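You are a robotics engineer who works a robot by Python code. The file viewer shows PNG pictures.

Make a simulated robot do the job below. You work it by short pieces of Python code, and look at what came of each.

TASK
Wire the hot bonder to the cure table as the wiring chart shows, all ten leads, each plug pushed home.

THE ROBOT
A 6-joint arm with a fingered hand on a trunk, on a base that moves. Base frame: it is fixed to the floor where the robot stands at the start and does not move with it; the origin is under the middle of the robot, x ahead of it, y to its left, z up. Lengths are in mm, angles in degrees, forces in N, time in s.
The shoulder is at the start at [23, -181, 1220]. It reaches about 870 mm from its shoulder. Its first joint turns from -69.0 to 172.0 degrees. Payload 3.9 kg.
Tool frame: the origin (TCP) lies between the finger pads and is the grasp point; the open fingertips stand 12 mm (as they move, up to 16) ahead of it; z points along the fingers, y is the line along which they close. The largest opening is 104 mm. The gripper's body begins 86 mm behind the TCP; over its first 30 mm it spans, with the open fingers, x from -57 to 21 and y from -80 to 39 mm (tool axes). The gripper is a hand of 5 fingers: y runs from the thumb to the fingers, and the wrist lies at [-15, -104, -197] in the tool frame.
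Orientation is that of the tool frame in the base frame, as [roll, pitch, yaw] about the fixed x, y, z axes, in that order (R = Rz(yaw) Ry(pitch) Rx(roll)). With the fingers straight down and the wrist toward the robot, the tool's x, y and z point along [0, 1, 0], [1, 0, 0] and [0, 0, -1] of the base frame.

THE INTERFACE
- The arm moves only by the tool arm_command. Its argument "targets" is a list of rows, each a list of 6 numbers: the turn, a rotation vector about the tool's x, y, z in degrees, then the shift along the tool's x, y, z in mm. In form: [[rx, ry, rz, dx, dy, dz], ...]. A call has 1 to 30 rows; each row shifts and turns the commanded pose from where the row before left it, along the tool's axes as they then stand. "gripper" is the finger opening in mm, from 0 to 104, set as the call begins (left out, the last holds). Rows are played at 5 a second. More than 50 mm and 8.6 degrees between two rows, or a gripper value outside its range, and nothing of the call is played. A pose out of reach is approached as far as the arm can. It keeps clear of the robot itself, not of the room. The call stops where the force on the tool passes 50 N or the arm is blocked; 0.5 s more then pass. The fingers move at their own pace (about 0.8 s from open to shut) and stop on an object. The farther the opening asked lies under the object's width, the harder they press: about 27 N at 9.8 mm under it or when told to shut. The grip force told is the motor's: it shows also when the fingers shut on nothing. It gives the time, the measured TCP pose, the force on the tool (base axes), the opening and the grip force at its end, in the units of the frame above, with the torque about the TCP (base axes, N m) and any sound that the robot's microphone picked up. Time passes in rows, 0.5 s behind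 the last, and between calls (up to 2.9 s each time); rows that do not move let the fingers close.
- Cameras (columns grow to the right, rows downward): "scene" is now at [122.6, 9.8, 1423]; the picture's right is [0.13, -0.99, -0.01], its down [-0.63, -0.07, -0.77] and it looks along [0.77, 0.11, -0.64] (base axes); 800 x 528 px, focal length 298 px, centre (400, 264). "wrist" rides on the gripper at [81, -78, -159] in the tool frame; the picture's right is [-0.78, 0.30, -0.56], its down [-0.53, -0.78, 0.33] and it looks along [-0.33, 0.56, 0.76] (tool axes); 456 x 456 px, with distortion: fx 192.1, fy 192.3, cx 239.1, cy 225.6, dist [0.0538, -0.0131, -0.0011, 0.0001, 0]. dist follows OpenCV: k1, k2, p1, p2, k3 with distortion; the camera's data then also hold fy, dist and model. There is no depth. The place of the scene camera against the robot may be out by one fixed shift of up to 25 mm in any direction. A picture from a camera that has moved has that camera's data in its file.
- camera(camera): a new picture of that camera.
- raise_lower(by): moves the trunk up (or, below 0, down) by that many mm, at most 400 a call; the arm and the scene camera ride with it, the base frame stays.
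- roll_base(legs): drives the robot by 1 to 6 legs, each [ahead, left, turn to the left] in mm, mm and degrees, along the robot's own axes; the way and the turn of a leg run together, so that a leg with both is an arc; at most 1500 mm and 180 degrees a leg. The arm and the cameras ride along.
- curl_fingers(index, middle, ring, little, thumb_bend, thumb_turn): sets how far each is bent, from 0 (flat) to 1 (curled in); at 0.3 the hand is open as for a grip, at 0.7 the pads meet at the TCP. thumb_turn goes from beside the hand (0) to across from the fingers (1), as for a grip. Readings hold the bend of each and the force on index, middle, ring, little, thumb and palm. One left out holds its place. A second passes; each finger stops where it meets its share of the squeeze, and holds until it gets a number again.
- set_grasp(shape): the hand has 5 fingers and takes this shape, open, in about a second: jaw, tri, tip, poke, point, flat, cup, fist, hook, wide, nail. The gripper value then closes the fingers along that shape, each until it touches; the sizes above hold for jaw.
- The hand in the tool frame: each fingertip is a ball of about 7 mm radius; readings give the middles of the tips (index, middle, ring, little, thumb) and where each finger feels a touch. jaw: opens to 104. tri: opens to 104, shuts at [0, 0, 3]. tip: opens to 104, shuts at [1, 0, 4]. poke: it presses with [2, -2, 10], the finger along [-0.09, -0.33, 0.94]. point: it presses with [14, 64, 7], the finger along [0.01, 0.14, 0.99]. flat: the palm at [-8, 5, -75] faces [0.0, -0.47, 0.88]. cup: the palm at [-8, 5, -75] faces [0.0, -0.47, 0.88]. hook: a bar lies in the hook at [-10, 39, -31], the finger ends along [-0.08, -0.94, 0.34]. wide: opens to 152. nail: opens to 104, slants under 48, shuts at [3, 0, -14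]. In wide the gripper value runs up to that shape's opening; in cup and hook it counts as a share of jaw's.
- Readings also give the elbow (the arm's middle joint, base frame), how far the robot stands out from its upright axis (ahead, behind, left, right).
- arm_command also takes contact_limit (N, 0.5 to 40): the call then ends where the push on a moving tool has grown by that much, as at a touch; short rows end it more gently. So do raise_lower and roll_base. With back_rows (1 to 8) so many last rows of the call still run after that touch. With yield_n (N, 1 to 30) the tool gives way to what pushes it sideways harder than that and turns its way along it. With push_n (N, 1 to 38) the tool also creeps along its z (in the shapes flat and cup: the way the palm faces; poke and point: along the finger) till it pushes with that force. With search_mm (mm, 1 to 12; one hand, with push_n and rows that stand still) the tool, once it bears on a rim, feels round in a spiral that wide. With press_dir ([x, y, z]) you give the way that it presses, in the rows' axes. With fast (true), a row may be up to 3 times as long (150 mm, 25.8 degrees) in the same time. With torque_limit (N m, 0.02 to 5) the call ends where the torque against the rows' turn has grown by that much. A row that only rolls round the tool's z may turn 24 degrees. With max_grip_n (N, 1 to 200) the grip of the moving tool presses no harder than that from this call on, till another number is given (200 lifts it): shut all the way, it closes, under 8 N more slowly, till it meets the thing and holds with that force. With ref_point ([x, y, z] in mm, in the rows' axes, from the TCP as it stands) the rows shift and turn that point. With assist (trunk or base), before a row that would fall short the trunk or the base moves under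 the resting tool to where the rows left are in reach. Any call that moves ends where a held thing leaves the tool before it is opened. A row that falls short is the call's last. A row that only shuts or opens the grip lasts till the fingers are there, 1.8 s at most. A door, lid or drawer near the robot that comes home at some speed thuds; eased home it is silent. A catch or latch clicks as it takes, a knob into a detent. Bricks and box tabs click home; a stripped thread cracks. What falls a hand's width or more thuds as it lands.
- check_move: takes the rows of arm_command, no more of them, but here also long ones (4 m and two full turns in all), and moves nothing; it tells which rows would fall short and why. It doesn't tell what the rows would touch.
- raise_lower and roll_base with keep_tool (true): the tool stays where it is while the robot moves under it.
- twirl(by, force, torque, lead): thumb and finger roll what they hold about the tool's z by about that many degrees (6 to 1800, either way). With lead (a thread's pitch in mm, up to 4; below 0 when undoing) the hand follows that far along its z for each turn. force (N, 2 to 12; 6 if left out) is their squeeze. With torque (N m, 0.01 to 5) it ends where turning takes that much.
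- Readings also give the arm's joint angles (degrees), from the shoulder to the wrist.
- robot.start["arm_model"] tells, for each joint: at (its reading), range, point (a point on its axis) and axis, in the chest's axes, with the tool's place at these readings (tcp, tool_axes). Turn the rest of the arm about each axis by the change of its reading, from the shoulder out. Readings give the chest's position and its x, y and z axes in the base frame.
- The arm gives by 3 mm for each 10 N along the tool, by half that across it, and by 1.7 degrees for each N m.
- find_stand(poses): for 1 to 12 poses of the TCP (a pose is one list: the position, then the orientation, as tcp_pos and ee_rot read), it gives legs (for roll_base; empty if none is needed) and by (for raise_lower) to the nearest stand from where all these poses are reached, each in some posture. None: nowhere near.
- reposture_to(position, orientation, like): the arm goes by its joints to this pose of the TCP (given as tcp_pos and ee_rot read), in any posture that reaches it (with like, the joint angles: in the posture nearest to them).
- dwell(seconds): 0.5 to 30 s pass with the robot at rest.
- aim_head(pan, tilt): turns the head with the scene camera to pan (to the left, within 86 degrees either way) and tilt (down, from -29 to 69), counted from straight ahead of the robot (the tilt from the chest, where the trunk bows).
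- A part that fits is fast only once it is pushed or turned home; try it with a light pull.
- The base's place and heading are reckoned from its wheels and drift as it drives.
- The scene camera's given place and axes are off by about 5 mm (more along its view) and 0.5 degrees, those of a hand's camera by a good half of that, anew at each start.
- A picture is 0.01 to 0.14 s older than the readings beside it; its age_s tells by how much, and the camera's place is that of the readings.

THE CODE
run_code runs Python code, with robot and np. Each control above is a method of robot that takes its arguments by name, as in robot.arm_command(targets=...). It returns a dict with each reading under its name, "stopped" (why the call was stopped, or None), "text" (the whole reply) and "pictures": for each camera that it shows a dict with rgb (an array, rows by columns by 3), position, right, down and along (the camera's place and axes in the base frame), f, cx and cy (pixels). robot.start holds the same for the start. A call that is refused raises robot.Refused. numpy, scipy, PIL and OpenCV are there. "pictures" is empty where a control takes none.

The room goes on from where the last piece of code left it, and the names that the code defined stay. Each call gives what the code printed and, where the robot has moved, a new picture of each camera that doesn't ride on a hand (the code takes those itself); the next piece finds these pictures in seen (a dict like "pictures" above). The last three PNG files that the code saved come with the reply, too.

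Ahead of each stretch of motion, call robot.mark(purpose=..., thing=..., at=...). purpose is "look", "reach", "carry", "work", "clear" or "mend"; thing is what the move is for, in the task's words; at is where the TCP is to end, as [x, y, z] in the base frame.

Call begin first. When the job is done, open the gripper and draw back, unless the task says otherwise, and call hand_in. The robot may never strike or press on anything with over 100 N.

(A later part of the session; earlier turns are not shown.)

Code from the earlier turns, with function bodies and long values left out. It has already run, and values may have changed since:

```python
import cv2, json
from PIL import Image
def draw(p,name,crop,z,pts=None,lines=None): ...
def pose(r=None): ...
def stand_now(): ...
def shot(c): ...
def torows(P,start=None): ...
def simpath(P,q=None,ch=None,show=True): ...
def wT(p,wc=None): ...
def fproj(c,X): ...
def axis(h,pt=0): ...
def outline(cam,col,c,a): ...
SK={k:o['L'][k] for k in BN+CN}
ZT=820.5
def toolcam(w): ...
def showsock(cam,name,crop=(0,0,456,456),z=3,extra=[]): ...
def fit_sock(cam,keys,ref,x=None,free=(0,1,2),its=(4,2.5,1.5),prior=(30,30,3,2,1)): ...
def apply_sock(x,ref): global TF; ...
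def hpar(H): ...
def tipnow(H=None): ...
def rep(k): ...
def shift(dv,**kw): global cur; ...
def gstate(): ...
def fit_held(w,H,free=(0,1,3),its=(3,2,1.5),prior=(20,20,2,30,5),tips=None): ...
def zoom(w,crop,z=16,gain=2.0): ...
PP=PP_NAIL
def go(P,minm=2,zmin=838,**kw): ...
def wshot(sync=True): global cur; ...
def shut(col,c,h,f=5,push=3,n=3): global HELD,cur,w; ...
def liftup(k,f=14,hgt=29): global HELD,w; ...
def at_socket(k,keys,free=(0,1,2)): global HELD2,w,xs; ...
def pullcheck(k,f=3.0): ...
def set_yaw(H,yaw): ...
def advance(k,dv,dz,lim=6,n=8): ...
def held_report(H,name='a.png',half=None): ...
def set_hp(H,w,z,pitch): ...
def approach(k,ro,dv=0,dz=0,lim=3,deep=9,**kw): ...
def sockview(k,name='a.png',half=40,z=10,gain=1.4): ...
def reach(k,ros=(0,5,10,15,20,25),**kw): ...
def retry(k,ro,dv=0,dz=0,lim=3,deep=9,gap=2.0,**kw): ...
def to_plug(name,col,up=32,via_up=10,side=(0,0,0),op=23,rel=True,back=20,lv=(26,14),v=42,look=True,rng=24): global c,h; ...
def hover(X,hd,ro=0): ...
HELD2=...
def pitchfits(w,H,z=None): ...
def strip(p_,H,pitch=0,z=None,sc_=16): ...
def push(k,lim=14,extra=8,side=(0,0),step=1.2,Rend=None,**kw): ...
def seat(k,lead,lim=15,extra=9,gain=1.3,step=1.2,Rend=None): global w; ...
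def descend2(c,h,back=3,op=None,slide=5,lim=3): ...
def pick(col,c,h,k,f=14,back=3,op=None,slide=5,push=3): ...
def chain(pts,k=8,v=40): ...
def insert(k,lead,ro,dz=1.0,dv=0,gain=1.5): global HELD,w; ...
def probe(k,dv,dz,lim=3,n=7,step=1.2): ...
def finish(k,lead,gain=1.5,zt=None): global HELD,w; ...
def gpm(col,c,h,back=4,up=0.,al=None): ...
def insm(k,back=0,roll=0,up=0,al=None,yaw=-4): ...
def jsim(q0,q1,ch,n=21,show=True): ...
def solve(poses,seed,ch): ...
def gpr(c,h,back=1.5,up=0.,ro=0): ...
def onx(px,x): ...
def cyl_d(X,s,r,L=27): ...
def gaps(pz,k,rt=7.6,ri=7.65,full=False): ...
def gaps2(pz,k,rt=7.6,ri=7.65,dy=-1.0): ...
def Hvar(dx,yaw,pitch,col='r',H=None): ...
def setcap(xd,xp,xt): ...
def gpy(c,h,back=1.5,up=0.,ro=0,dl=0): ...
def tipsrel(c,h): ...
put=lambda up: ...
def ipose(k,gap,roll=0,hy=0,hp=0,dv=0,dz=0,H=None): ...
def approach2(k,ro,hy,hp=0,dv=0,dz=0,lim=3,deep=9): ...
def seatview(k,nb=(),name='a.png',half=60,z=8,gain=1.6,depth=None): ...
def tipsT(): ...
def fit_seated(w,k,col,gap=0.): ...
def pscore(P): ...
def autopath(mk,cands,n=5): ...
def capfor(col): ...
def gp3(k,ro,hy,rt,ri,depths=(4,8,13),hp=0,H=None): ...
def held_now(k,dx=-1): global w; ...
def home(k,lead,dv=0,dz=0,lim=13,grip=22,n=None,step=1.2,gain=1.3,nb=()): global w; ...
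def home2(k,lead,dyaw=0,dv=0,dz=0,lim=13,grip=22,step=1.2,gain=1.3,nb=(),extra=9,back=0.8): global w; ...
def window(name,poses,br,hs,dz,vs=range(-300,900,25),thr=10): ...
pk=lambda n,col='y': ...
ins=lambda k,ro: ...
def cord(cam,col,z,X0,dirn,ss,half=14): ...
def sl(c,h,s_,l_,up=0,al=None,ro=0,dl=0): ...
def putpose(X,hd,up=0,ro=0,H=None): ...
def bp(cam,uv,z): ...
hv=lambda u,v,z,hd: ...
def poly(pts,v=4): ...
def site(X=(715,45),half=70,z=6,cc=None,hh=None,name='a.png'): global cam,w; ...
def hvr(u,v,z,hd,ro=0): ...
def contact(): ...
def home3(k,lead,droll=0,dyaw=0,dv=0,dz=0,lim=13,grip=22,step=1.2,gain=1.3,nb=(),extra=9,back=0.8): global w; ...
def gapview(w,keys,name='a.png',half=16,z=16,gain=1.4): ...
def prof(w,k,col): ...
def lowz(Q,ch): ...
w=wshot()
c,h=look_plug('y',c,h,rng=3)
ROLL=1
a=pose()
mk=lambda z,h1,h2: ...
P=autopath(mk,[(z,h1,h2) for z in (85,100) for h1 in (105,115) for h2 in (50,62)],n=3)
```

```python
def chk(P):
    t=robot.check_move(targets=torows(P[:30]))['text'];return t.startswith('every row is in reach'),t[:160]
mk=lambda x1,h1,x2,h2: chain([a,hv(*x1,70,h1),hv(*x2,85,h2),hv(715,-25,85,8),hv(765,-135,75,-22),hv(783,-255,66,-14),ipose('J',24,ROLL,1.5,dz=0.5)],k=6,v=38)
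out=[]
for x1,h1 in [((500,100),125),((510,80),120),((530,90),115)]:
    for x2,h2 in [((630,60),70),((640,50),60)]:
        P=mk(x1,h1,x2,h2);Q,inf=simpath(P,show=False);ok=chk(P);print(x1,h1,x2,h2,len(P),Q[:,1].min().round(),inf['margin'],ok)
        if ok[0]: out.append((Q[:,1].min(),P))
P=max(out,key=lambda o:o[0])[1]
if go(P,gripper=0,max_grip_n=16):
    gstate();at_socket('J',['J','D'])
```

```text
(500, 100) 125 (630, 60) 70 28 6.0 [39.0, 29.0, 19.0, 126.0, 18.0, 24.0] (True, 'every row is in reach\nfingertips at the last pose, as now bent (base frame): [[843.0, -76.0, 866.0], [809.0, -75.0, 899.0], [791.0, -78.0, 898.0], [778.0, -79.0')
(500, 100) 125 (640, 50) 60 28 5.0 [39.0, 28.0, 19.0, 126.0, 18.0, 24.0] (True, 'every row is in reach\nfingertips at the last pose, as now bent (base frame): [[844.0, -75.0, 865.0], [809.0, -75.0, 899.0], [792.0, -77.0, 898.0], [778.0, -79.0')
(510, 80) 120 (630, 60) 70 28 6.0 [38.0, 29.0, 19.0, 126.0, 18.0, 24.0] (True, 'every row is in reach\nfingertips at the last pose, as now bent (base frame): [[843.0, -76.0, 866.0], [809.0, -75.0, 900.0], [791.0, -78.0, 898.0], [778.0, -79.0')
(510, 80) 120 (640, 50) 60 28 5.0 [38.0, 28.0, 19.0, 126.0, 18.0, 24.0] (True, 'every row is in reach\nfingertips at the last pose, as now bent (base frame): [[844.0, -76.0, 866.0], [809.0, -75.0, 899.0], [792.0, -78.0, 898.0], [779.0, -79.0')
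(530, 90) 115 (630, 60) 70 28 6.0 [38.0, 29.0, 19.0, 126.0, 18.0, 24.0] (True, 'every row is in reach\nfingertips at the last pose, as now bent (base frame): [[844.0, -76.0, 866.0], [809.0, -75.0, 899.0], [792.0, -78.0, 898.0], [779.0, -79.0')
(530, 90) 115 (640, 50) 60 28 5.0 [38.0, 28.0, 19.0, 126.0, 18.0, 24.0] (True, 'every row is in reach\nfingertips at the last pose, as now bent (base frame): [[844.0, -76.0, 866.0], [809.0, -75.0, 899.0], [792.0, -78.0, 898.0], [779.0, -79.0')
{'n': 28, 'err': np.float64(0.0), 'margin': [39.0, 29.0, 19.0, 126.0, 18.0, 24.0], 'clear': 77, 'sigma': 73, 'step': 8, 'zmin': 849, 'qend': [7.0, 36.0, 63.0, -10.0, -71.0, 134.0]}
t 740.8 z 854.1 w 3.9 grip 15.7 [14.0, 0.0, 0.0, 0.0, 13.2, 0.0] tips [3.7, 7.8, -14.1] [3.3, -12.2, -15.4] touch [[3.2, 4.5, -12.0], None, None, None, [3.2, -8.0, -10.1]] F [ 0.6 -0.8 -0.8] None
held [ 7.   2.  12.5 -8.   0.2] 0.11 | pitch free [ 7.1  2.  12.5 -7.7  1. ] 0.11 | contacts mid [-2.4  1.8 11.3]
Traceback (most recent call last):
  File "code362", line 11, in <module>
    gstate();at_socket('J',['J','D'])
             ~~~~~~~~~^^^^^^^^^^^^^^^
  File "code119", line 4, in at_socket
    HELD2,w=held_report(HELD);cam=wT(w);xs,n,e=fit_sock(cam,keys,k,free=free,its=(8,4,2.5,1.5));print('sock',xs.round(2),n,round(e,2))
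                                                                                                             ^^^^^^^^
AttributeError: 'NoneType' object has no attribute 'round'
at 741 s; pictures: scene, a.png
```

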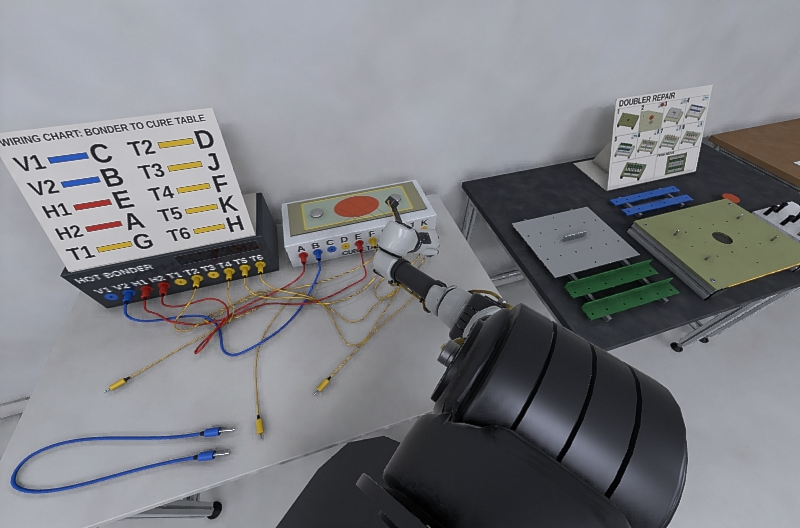

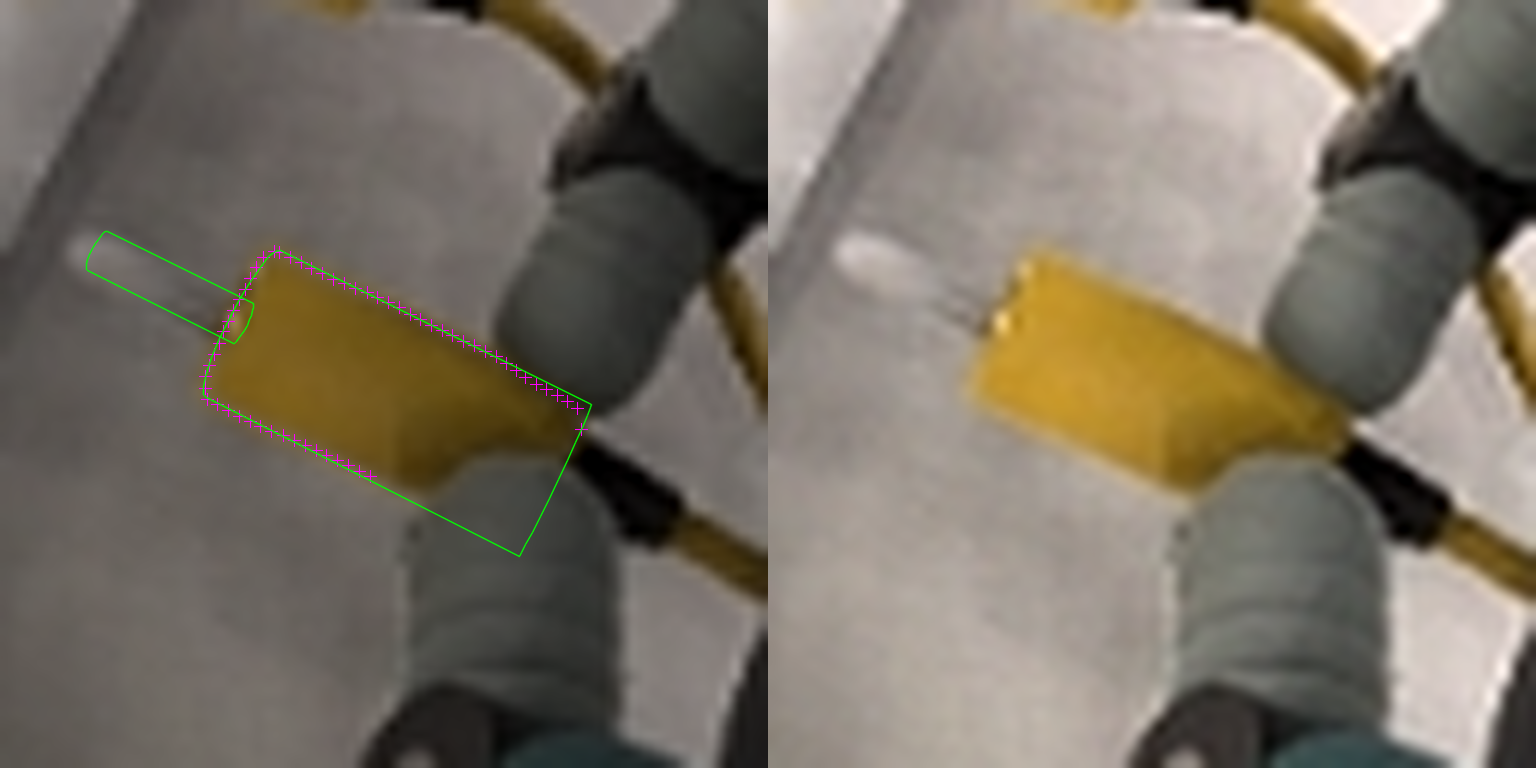

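```python
showsock(wT(w),'b.png',z=2)
```

```text
at 741 s; pictures: b.png
```

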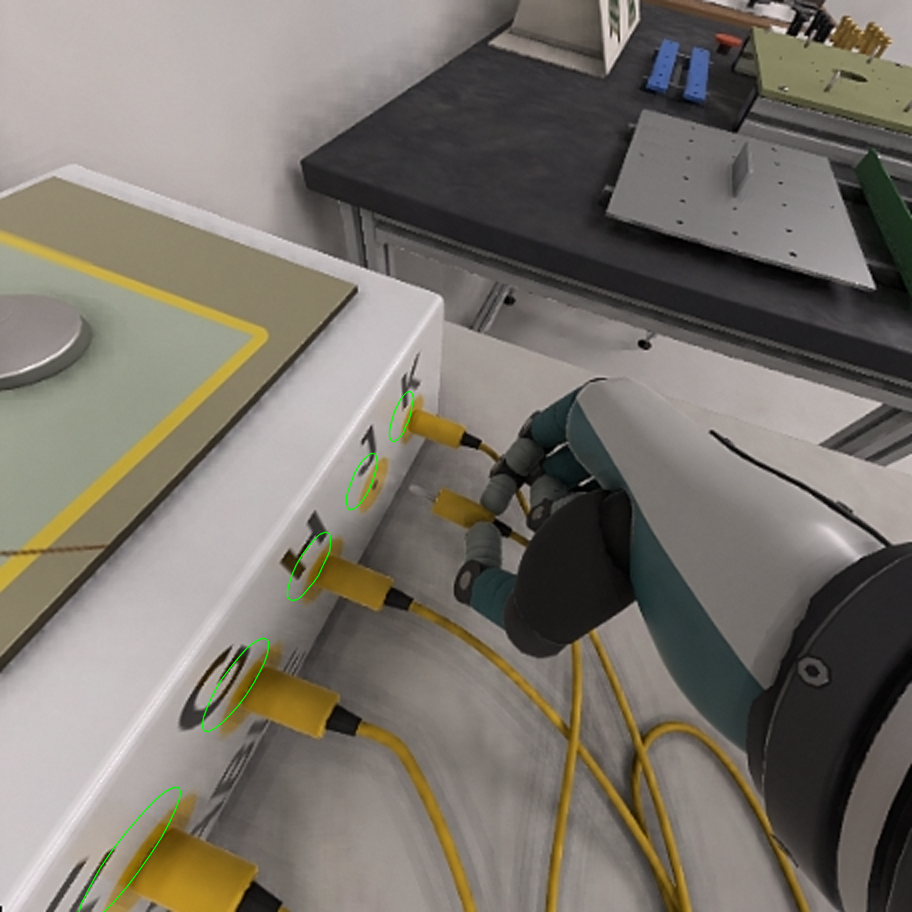

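```python
cam=wT(w)
xs,n,e=fit_sock(cam,['J'],'J',x=[-5,-1,0,0,0],free=(0,1),its=(4,2.5,1.5));print(xs,n,e);apply_sock(xs,'J')
for k in ('K','H','G','F'): fit_seated(w,k,'y')
pitchfits(w,HELD2)
print(tipnow(HELD2)-SK['J'])
Image.fromarray(np.hstack([zoom(w,(165,200,285,320),7,1.3)])).save('a.png')
```

```text
[-6.05 -0.19  0.    0.    0.  ] {'J': 66} 0.07185143119016857
K centre [-13.7   0.    0. ] yaw,pitch [-0.7 -0. ] 0.05
H centre [-13.2   0.1  -0. ] yaw,pitch [-0.4 -0. ] 0.06
G centre [-13.3  -0.5  -0. ] yaw,pitch [0.9 0. ] 0.06
F centre [-12.8  -0.2  -0. ] yaw,pitch [0.2 0. ] 0.19
[([7.1, 2.0, 12.5, -7.7, 1.0], 0.11), ([7.1, 2.0, 12.5, -7.7, 1.0], 0.11), ([7.8, 1.8, 12.5, -3.6, 9.3], 0.09)]
[-17.66  -5.42   0.86]
at 741 s; pictures: a.png
```

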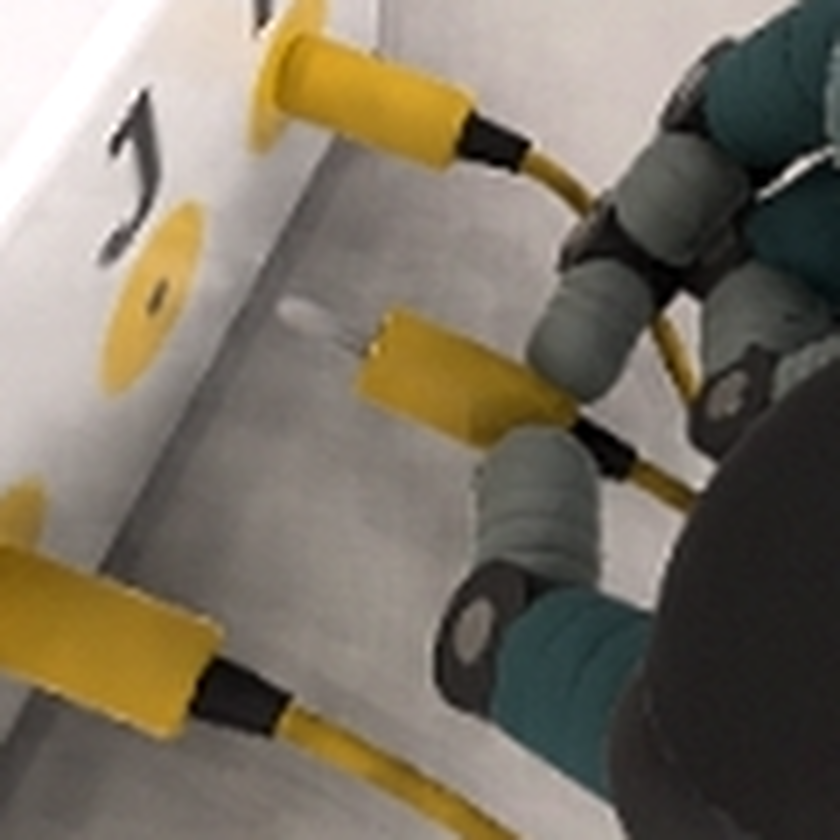

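```python
ws=[wshot() for _ in range(6)];w=dict(ws[0]);w['rgb']=np.mean([x['rgb'].astype(float) for x in ws],0).astype(np.uint8)
for pt in (0,4,8,11,14):
    H=set_hp(HELD2,w,12.5,pt);print('   ',round(fit_held(w,H,its=(2,1.5))[2],3),(tipnow(H)-SK['J']).round(1))
HELD=set_hp(HELD2,w,12.5,8.5)
for hp in (4,8):
  for ro in (0,3):
    for hy in (1,3.5): print(hp,ro,hy,gp3('J',ro,hy,6.3,6.3,hp=hp))
m=fproj(toolcam(w),HELD['c'][None]+8*HELD['a'])[0].astype(int);crop=(m[0]-22,m[1]-22,m[0]+22,m[1]+22)
H0=set_hp(HELD2,w,12.5,1)
Image.fromarray(np.hstack([draw(toolcam(w),None,crop,14,None,outline(toolcam(w),'y',H_['c'],H_['a'])) for H_ in (H0,HELD)]+[zoom(w,crop,14,1.3)])).save('a.png')
```

```text
held [ 7.   2.  12.5 -8.2  0. ]
    0.122 [-17.7  -5.5   0.7]
held [ 7.3  1.9 12.5 -6.2  4. ]
    0.081 [-17.4  -4.6   2.6]
held [ 7.7  1.9 12.5 -4.3  8. ]
    0.11 [-17.1  -3.8   4.5]
held [ 7.7  1.9 12.5 -3.  11. ]
    0.098 [-17.3  -3.3   5.8]
held [ 7.5  1.9 12.5 -1.6 14. ]
    0.122 [-17.8  -2.6   7.2]
held [ 7.7  1.9 12.5 -4.2  8.5]
4 0 1 [(4.9, 8.5), (1.2, 6.6), (-3.0, 5.3)]
4 0 3.5 [(6.9, 6.7), (3.3, 4.8), (-0.8, 3.8)]
4 3 1 [(5.4, 7.5), (1.8, 5.3), (-2.1, 3.8)]
4 3 3.5 [(7.3, 5.5), (3.8, 3.5), (0.0, 2.3)]
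8 0 1 [(5.2, 9.5), (1.7, 8.0), (-1.9, 7.2)]
8 0 3.5 [(7.2, 7.7), (3.8, 6.3), (0.2, 5.8)]
8 3 1 [(6.0, 8.3), (2.7, 6.6), (-0.6, 5.6)]
8 3 3.5 [(7.9, 6.4), (4.7, 4.8), (1.4, 4.2)]
held [ 7.1  1.9 12.5 -7.7  1. ]
at 741 s; pictures: a.png
```

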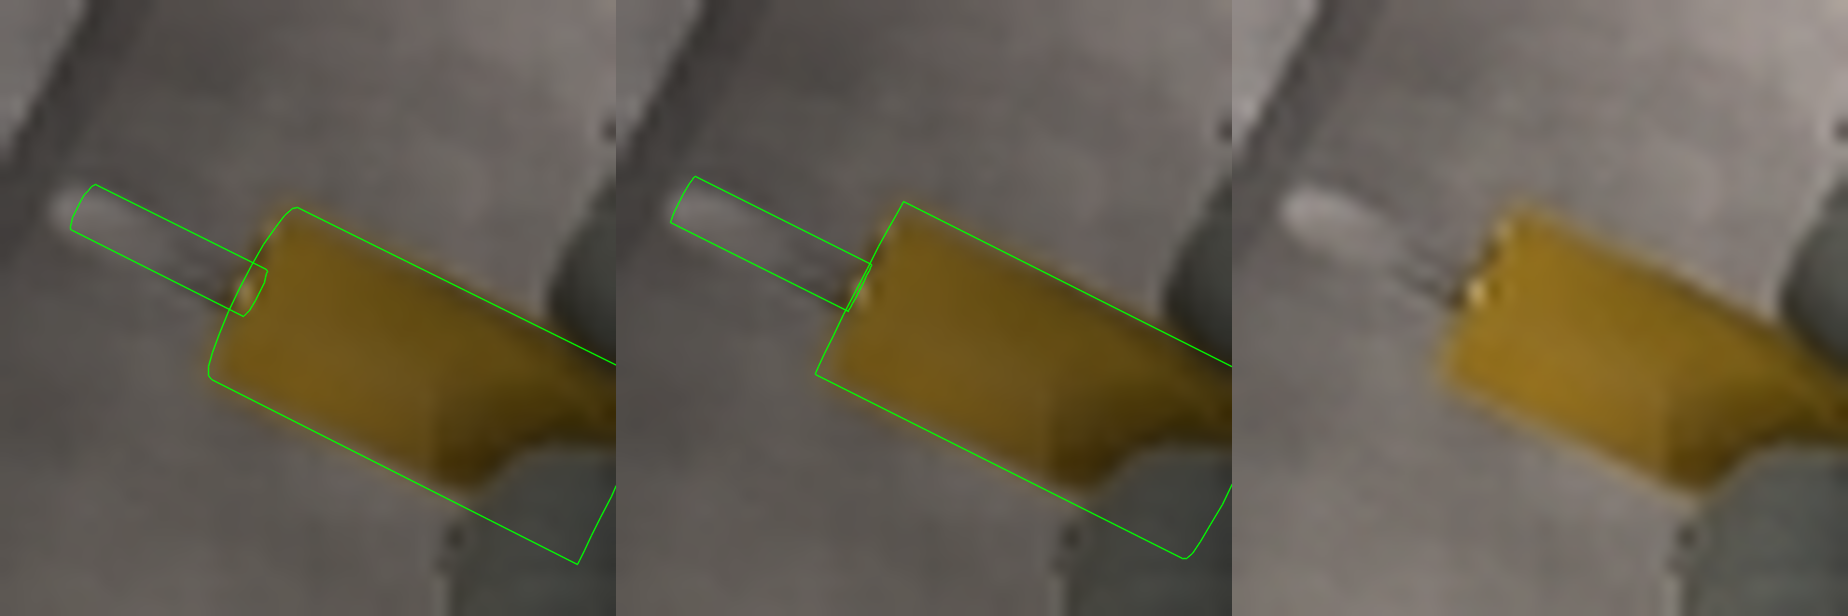

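```python
HELD=set_hp(HELD2,w,14.1,10);y=hpar(HELD)
ROLL=2
print(gp3('J',ROLL,3,6.3,6.3,hp=9))
approach2('J',ROLL,3,hp=9,dz=0,deep=9);w=sockview('J','b.png',gain=1.2);print(contact())
```

```text
held [ 7.7  2.6 14.1 -3.9 10. ]
[(6.9, 6.2), (3.5, 4.5), (-0.1, 3.8)]
STOP stopped in row 7: the force on the tool changed by as much as was asked; the commanded pose now lies on the row's line, as far along as the tool got
tip-socket [-1.8  0.5 -3.6] F [-1.2  0.4 -1. ] w 3.9 touch [[3.1, 3.8, -11.3], [3.7, -8.1, -9.9]] ["stopped in row 7: the force on the tool changed by as much as was asked; the commanded pose now lies on the row's line, as far along as the tool got"]
tip-socket (picture) [-0.6  0.7 -1.8]
(array([-1.2,  0.4, -1. ]), [[833.0, -253.0, 867.0], [818.0, -248.0, 855.0], [803.0, -243.0, 843.0]])
at 743 s; pictures: scene, b.png
```

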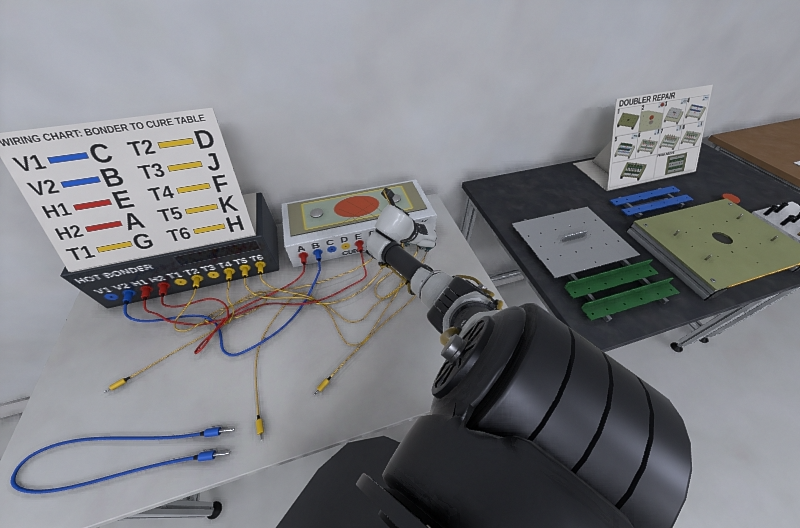

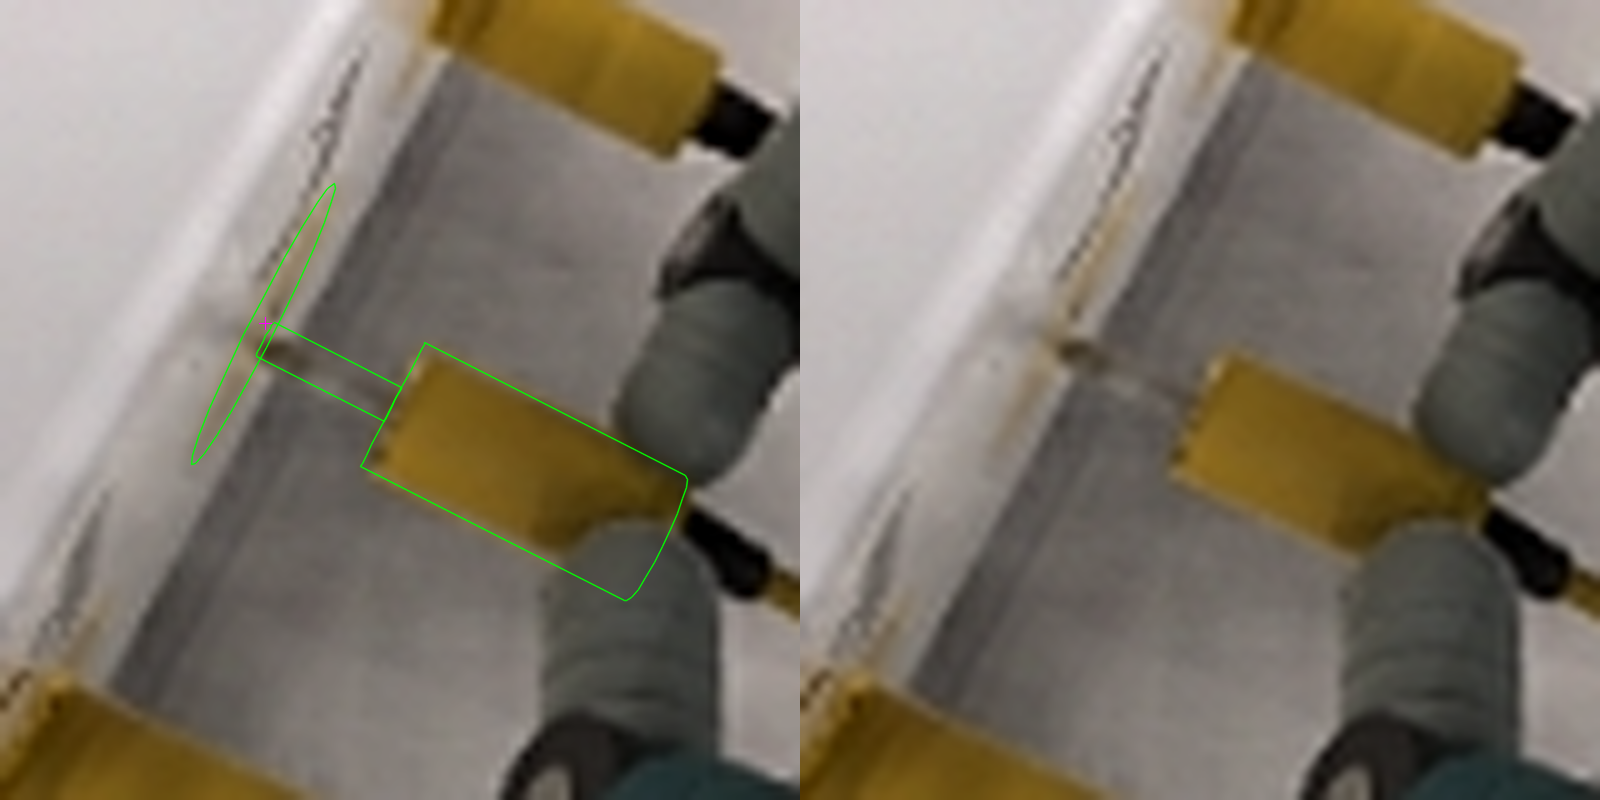

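```python
shift([[-1.6,-0.5,1.1],[0,-0.9,1.7],[0,0,0]]+[[1.2,0,0]]*8,contact_limit=3);rep('J');w=sockview('J','b.png',gain=1.2);print(contact())
```

```text
tip-socket [-0.2 -0.9  0.3] F [-1.3 -0.9 -0.9] w 4.1 touch [[2.8, 4.2, -10.9], [2.9, -7.6, -10.6]] ["stopped in row 8: the force on the tool changed by as much as was asked; the commanded pose now lies on the row's line, as far along as the tool got"]
tip-socket (picture) [ 1.  -0.7  0.8]
(array([-1.3, -0.9, -0.9]), [[840.0, -245.0, 859.0], [825.0, -255.0, 849.0], [811.0, -265.0, 839.0]])
at 745 s; pictures: scene, b.png
```

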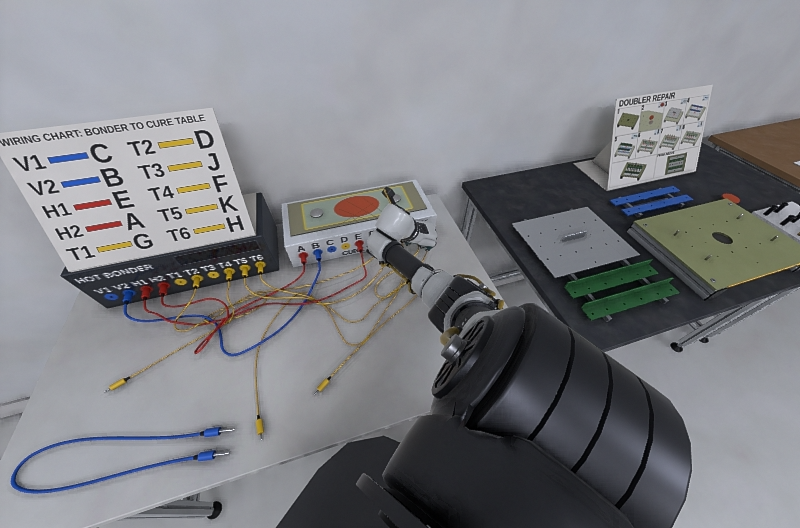

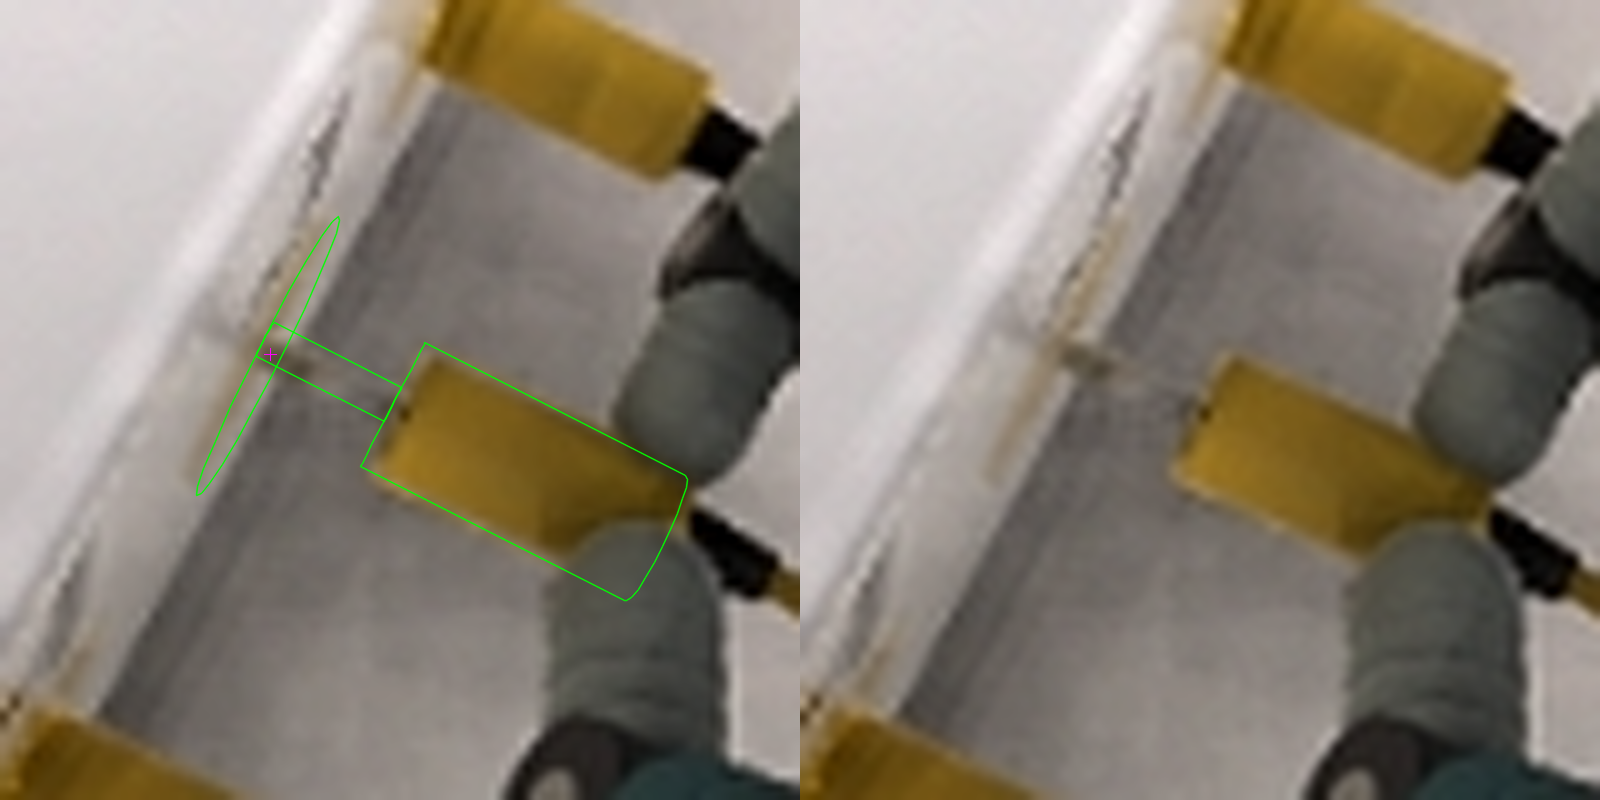

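```python
def wavgn(n=8):
    ws=[wshot() for _ in range(n)];w=dict(ws[0]);w['rgb']=np.mean([x['rgb'].astype(float) for x in ws],0).astype(np.uint8);return w
w=wavgn();res=[]
for pt in (2,6,10,14,18,22):
    H=set_hp(HELD,w,12.5+10*np.sin(np.radians(pt)),pt);print('   ',round(fit_held(w,H,its=(2,1.5))[2],3),(tipnow(H)-SK['J']).round(1));res.append(H)
m=fproj(toolcam(w),HELD['c'][None]+10*HELD['a'])[0].astype(int);crop=(m[0]-20,m[1]-20,m[0]+20,m[1]+20)
Image.fromarray(np.hstack([draw(toolcam(w),None,crop,15,None,outline(toolcam(w),'y',H_['c'],H_['a'])) for H_ in (res[1],res[4])]+[cv2.resize(np.clip(w['rgb'][crop[1]:crop[3],crop[0]:crop[2]]*1.6,0,255).astype(np.uint8),None,fx=15,fy=15,interpolation=cv2.INTER_LANCZOS4)])).save('a.png')
sc_=shot('scene');Image.fromarray(zoom(sc_,(380,205,460,275),12,1.2)).save('c.png')
```

```text
held [ 6.2  2.4 12.8 -6.5  2. ]
    0.11 [-0.9 -2.1 -3.9]
held [ 6.4  2.7 13.5 -4.9  6. ]
    0.138 [-0.4 -1.1 -1.4]
held [ 6.6  3.  14.2 -3.1 10. ]
    0.16 [-0.  -0.1  1.1]
held [ 6.1  3.4 14.9 -1.5 14. ]
    0.164 [-0.5  0.9  3.8]
held [ 5.7  3.8 15.6 -0.5 18. ]
    0.212 [-1.1  1.7  6.4]
held [ 5.5  4.2 16.2  1.2 22. ]
    0.197 [-1.7  2.6  8.9]
at 745 s; pictures: a.png, c.png
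```

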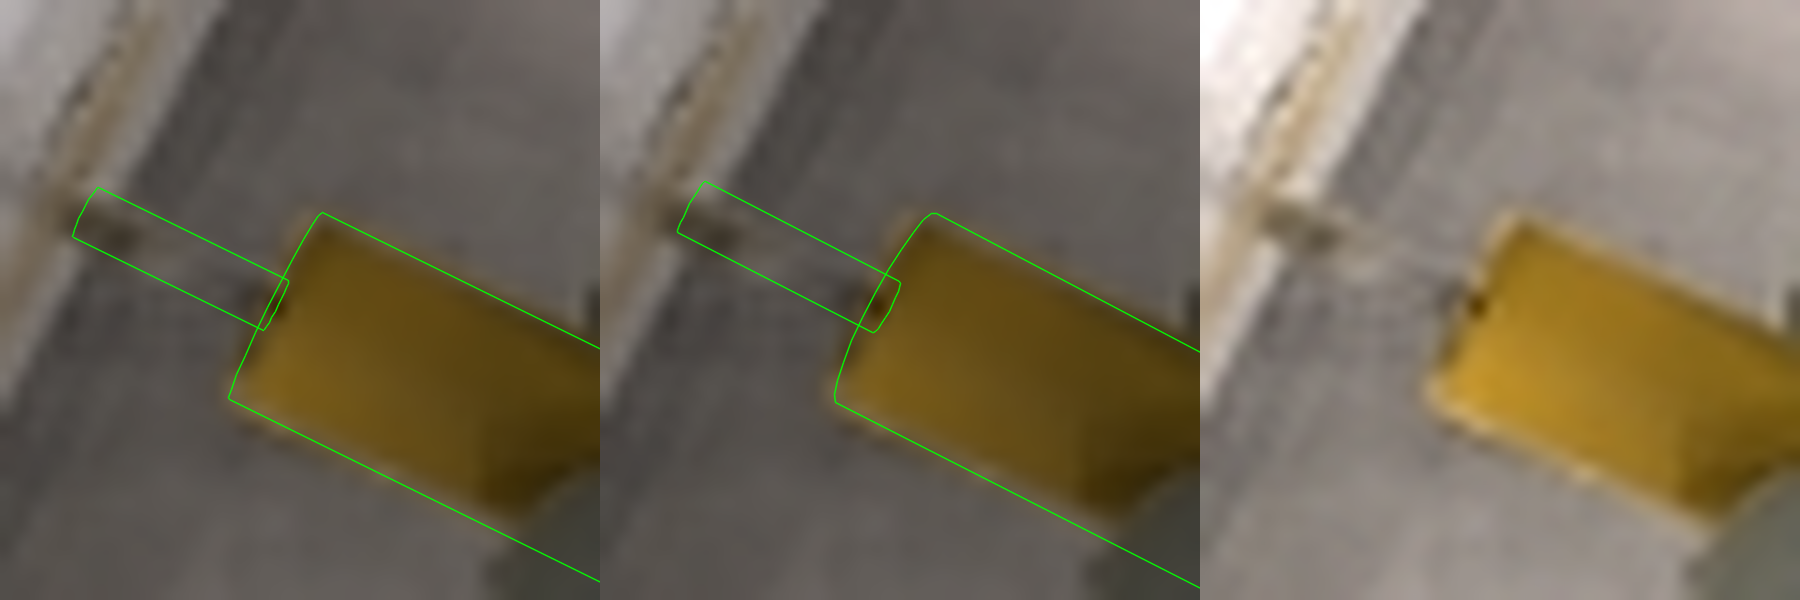

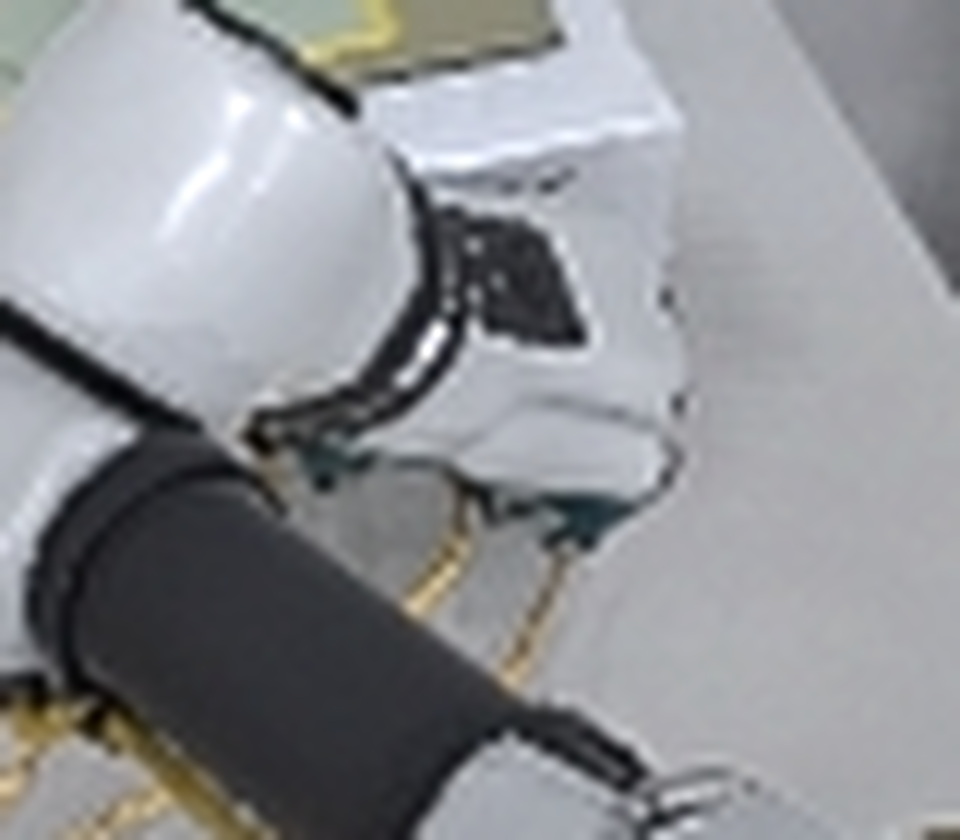

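```python
HELD=res[2]
shift([[-1.8,-0.4,-0.8],[0,-0.9,-1.6],[0,0,0]]+[[1.2,0,0]]*8,contact_limit=3);rep('J');w=sockview('J','b.png',gain=1.2);print(contact())
```

```text
tip-socket [ 2.2 -1.7 -0.9] F [-2.1 -0.1  0. ] w 3.1 touch [[2.8, 3.4, -10.2], [0.8, -7.8, -8.6]] ["stopped in row 9: the force on the tool changed by as much as was asked; the commanded pose now lies on the row's line, as far along as the tool got"]
tip-socket (picture) [ 1.  -2.   0.1]
(array([-2.1, -0.1,  0. ]), [[843.0, -259.0, 865.0], [823.0, -260.0, 865.0], [803.0, -262.0, 865.0]])
at 747 s; pictures: scene, b.png
```

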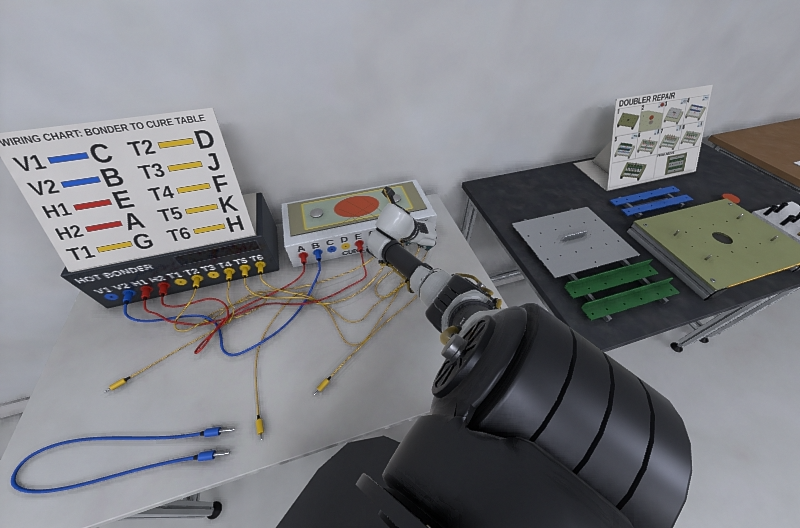

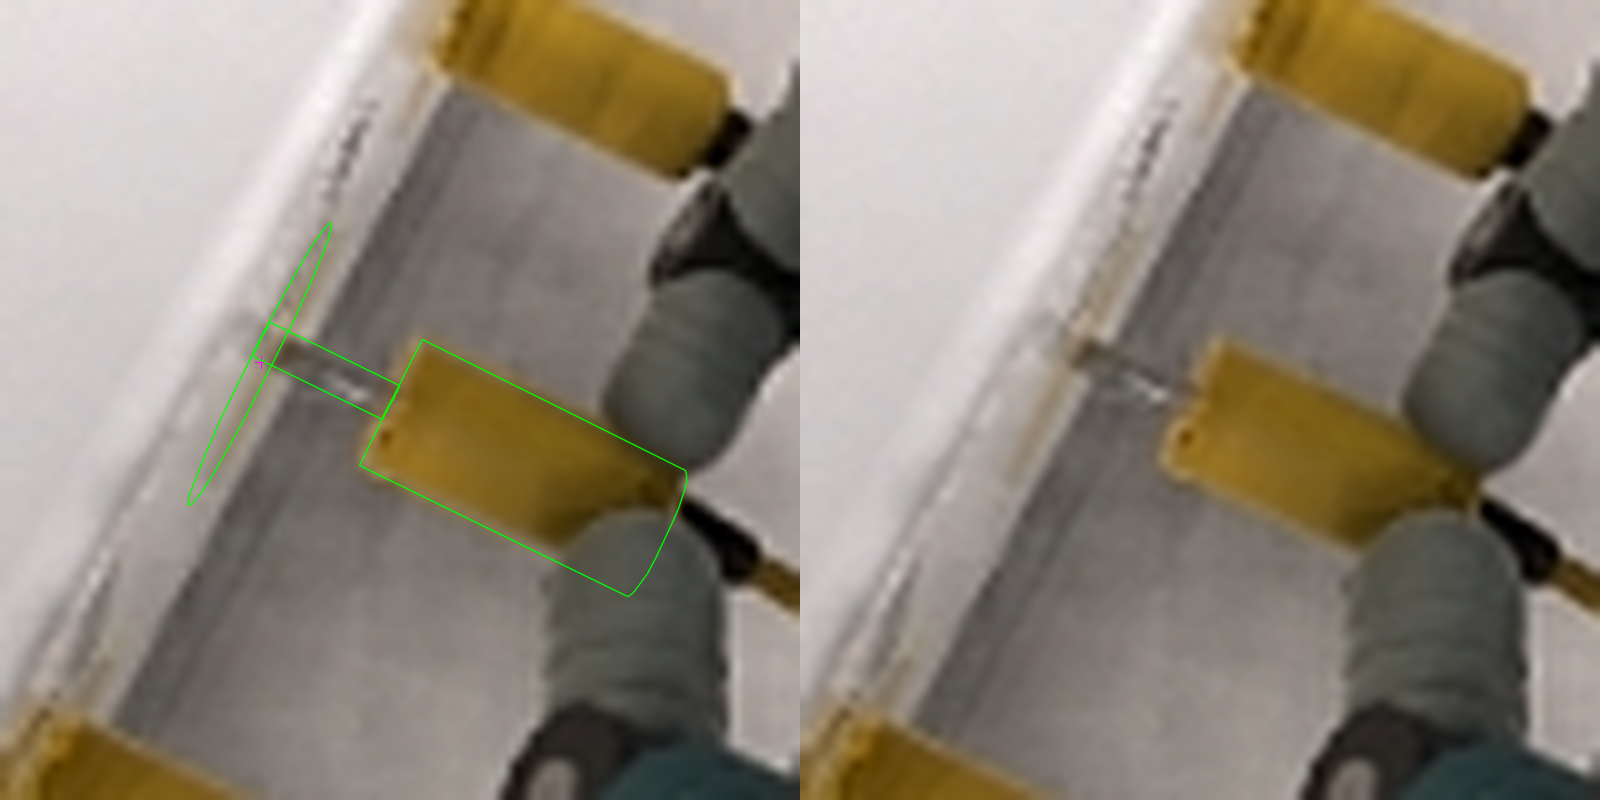

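```python
def tilt_view(k,pts=(6,12,18,24),show=(1,2)):
    global w
    w=wavgn();res=[]
    xs,n,e=fit_sock(wT(w),[k],k,free=(0,1),its=(3,2,1.5));print('sock',None if xs is None else xs.round(1))
    for pt in pts:
        H=set_hp(HELD,w,12.5+10*np.sin(np.radians(pt)),pt);print('   ',round(fit_held(w,H,its=(2,1.5))[2],3),(tipnow(H)-SK[k]).round(1));res.append(H)
    m=fproj(toolcam(w),HELD['c'][None]+5*HELD['a'])[0].astype(int);crop=(m[0]-28,m[1]-24,m[0]+28,m[1]+24)
    Image.fromarray(np.hstack([draw(toolcam(w),None,crop,11,None,outline(toolcam(w),'y',res[i]['c'],res[i]['a'])) for i in show]+[cv2.resize(np.clip(w['rgb'][crop[1]:crop[3],crop[0]:crop[2]]*1.5,0,255).astype(np.uint8),None,fx=11,fy=11,interpolation=cv2.INTER_LANCZOS4)])).save('a.png');return res
res=tilt_view('J')
for k in ('K','H','G'): fit_seated(w,k,'y')
```

```text
sock None
held [ 6.6  2.5 13.5 -5.   6. ]
    0.116 [ 0.8 -3.3 -2.5]
held [ 6.6  3.  14.6 -2.3 12. ]
    0.14 [ 1.  -1.6  1.4]
held [ 6.   3.6 15.6 -0.  18. ]
    0.177 [ 0.2 -0.2  5.3]
held [ 5.7  4.1 16.6  2.9 24. ]
    0.218 [-0.7  1.3  9.1]
K centre [-15.4  -1.6   0.2] yaw,pitch [0.4 0. ] 0.07
H centre [-15.2  -1.2   0.2] yaw,pitch [-0.6 -0. ] 0.09
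G centre [-15.2  -1.6   0.2] yaw,pitch [0.9 0. ] 0.11
at 747 s; pictures: a.png
```

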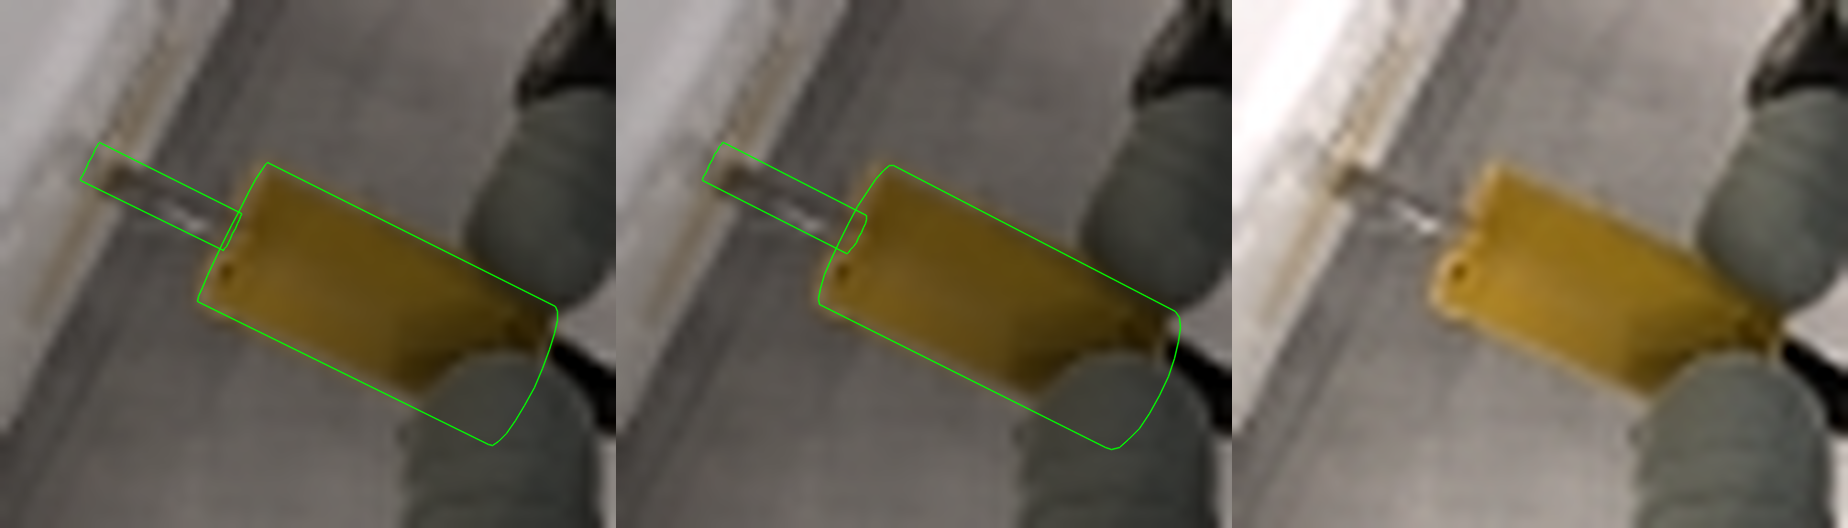

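```python
apply_sock(np.array([-1.3,-1.0,0.]),'J');HELD=set_hp(HELD,w,14.3,11)
shift([[-0.3,0.5,0.6],[0.8,0.3,0.5]]+[[1.2,0.1,0]]*9,contact_limit=6);rep('J');print(contact());res=tilt_view('J');fit_seated(w,'H','y');
```

```text
held [ 6.7  2.9 14.3 -2.6 11. ]
tip-socket [ 5.  -0.4 -0.2] F [-4.2 -0.4  1.3] w 3.6 touch [[3.6, 3.9, -11.7], [1.1, -7.7, -9.2]] ["stopped in row 8: the force on the tool changed by as much as was asked; the commanded pose now lies on the row's line, as far along as the tool got"]
(array([-4.2, -0.4,  1.3]), [[849.0, -252.0, 854.0], [830.0, -254.0, 860.0], [811.0, -256.0, 866.0]])
sock None
held [ 6.1  2.5 13.5 -5.3  6. ]
    0.104 [ 3.8 -2.1 -3.3]
held [ 6.2  3.1 14.6 -3.2 12. ]
    0.162 [ 4.  -0.7  0.5]
held [ 5.5  3.6 15.6 -0.6 18. ]
    0.192 [3.1 0.8 4.5]
held [ 5.1  4.2 16.6  2.2 24. ]
    0.197 [2.3 2.3 8.3]
H centre [-13.7  -0.    0. ] yaw,pitch [-0.5 -0. ] 0.04
at 749 s; pictures: scene, a.png
```

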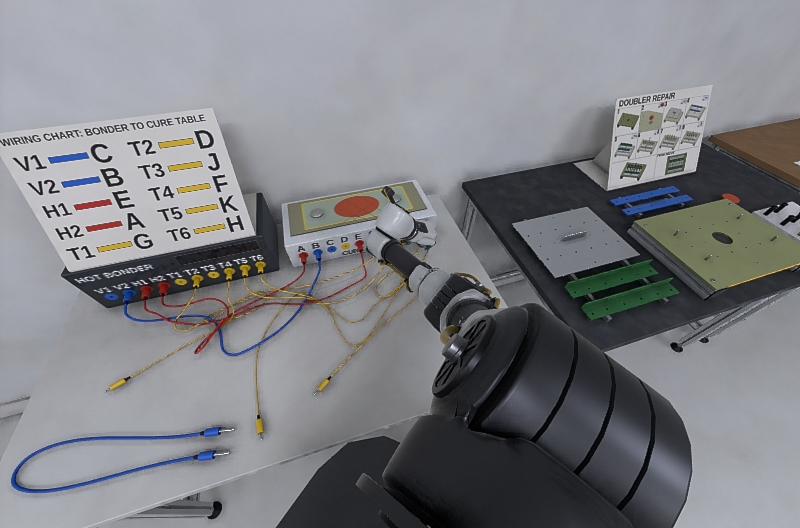

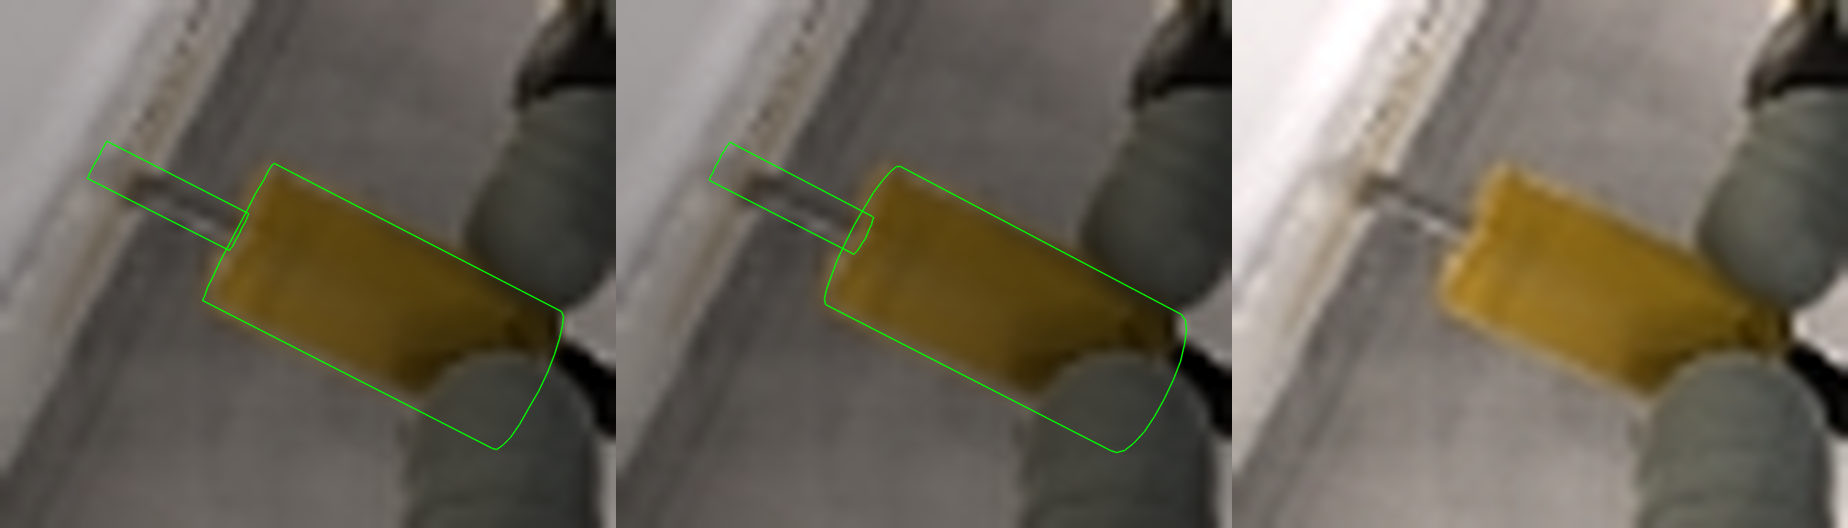

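```python
print(tipsT()-SK['J']);HELD=res[1]
shift([[-1.2,0.1,0.9],[0,0.1,0.9]]+[[1.2,0.1,0]]*10,contact_limit=6);rep('J');print(contact());res=tilt_view('J',pts=(6,9,12,15));fit_seated(w,'H','y');
```

```text
[[-30.42 -12.33  -1.59]
 [-34.43   7.49   0.99]]
tip-socket [4.1 1.2 2.1] F [-3.1  0.5  0.5] w 3.1 touch [[2.8, 4.4, -11.3], [3.9, -7.0, -8.8]] ["stopped in row 6: the force on the tool changed by as much as was asked; the commanded pose now lies on the row's line, as far along as the tool got"]
(array([-3.1,  0.5,  0.5]), [[847.0, -260.0, 861.0], [828.0, -257.0, 864.0], [808.0, -254.0, 867.0]])
sock None
held [ 6.3  2.5 13.5 -6.8  6. ]
    0.147 [ 4.6 -0.7 -3.6]
held [ 6.5  2.8 14.1 -5.9  9. ]
    0.178 [ 4.9 -0.1 -1.7]
held [ 6.4  3.  14.6 -4.4 12. ]
    0.165 [4.9 0.8 0.3]
held [ 6.1  3.3 15.1 -2.8 15. ]
    0.168 [4.6 1.7 2.2]
H centre [-12.7   1.5  -0.1] yaw,pitch [-0.7 -0. ] 0.08
at 751 s; pictures: scene, a.png
```

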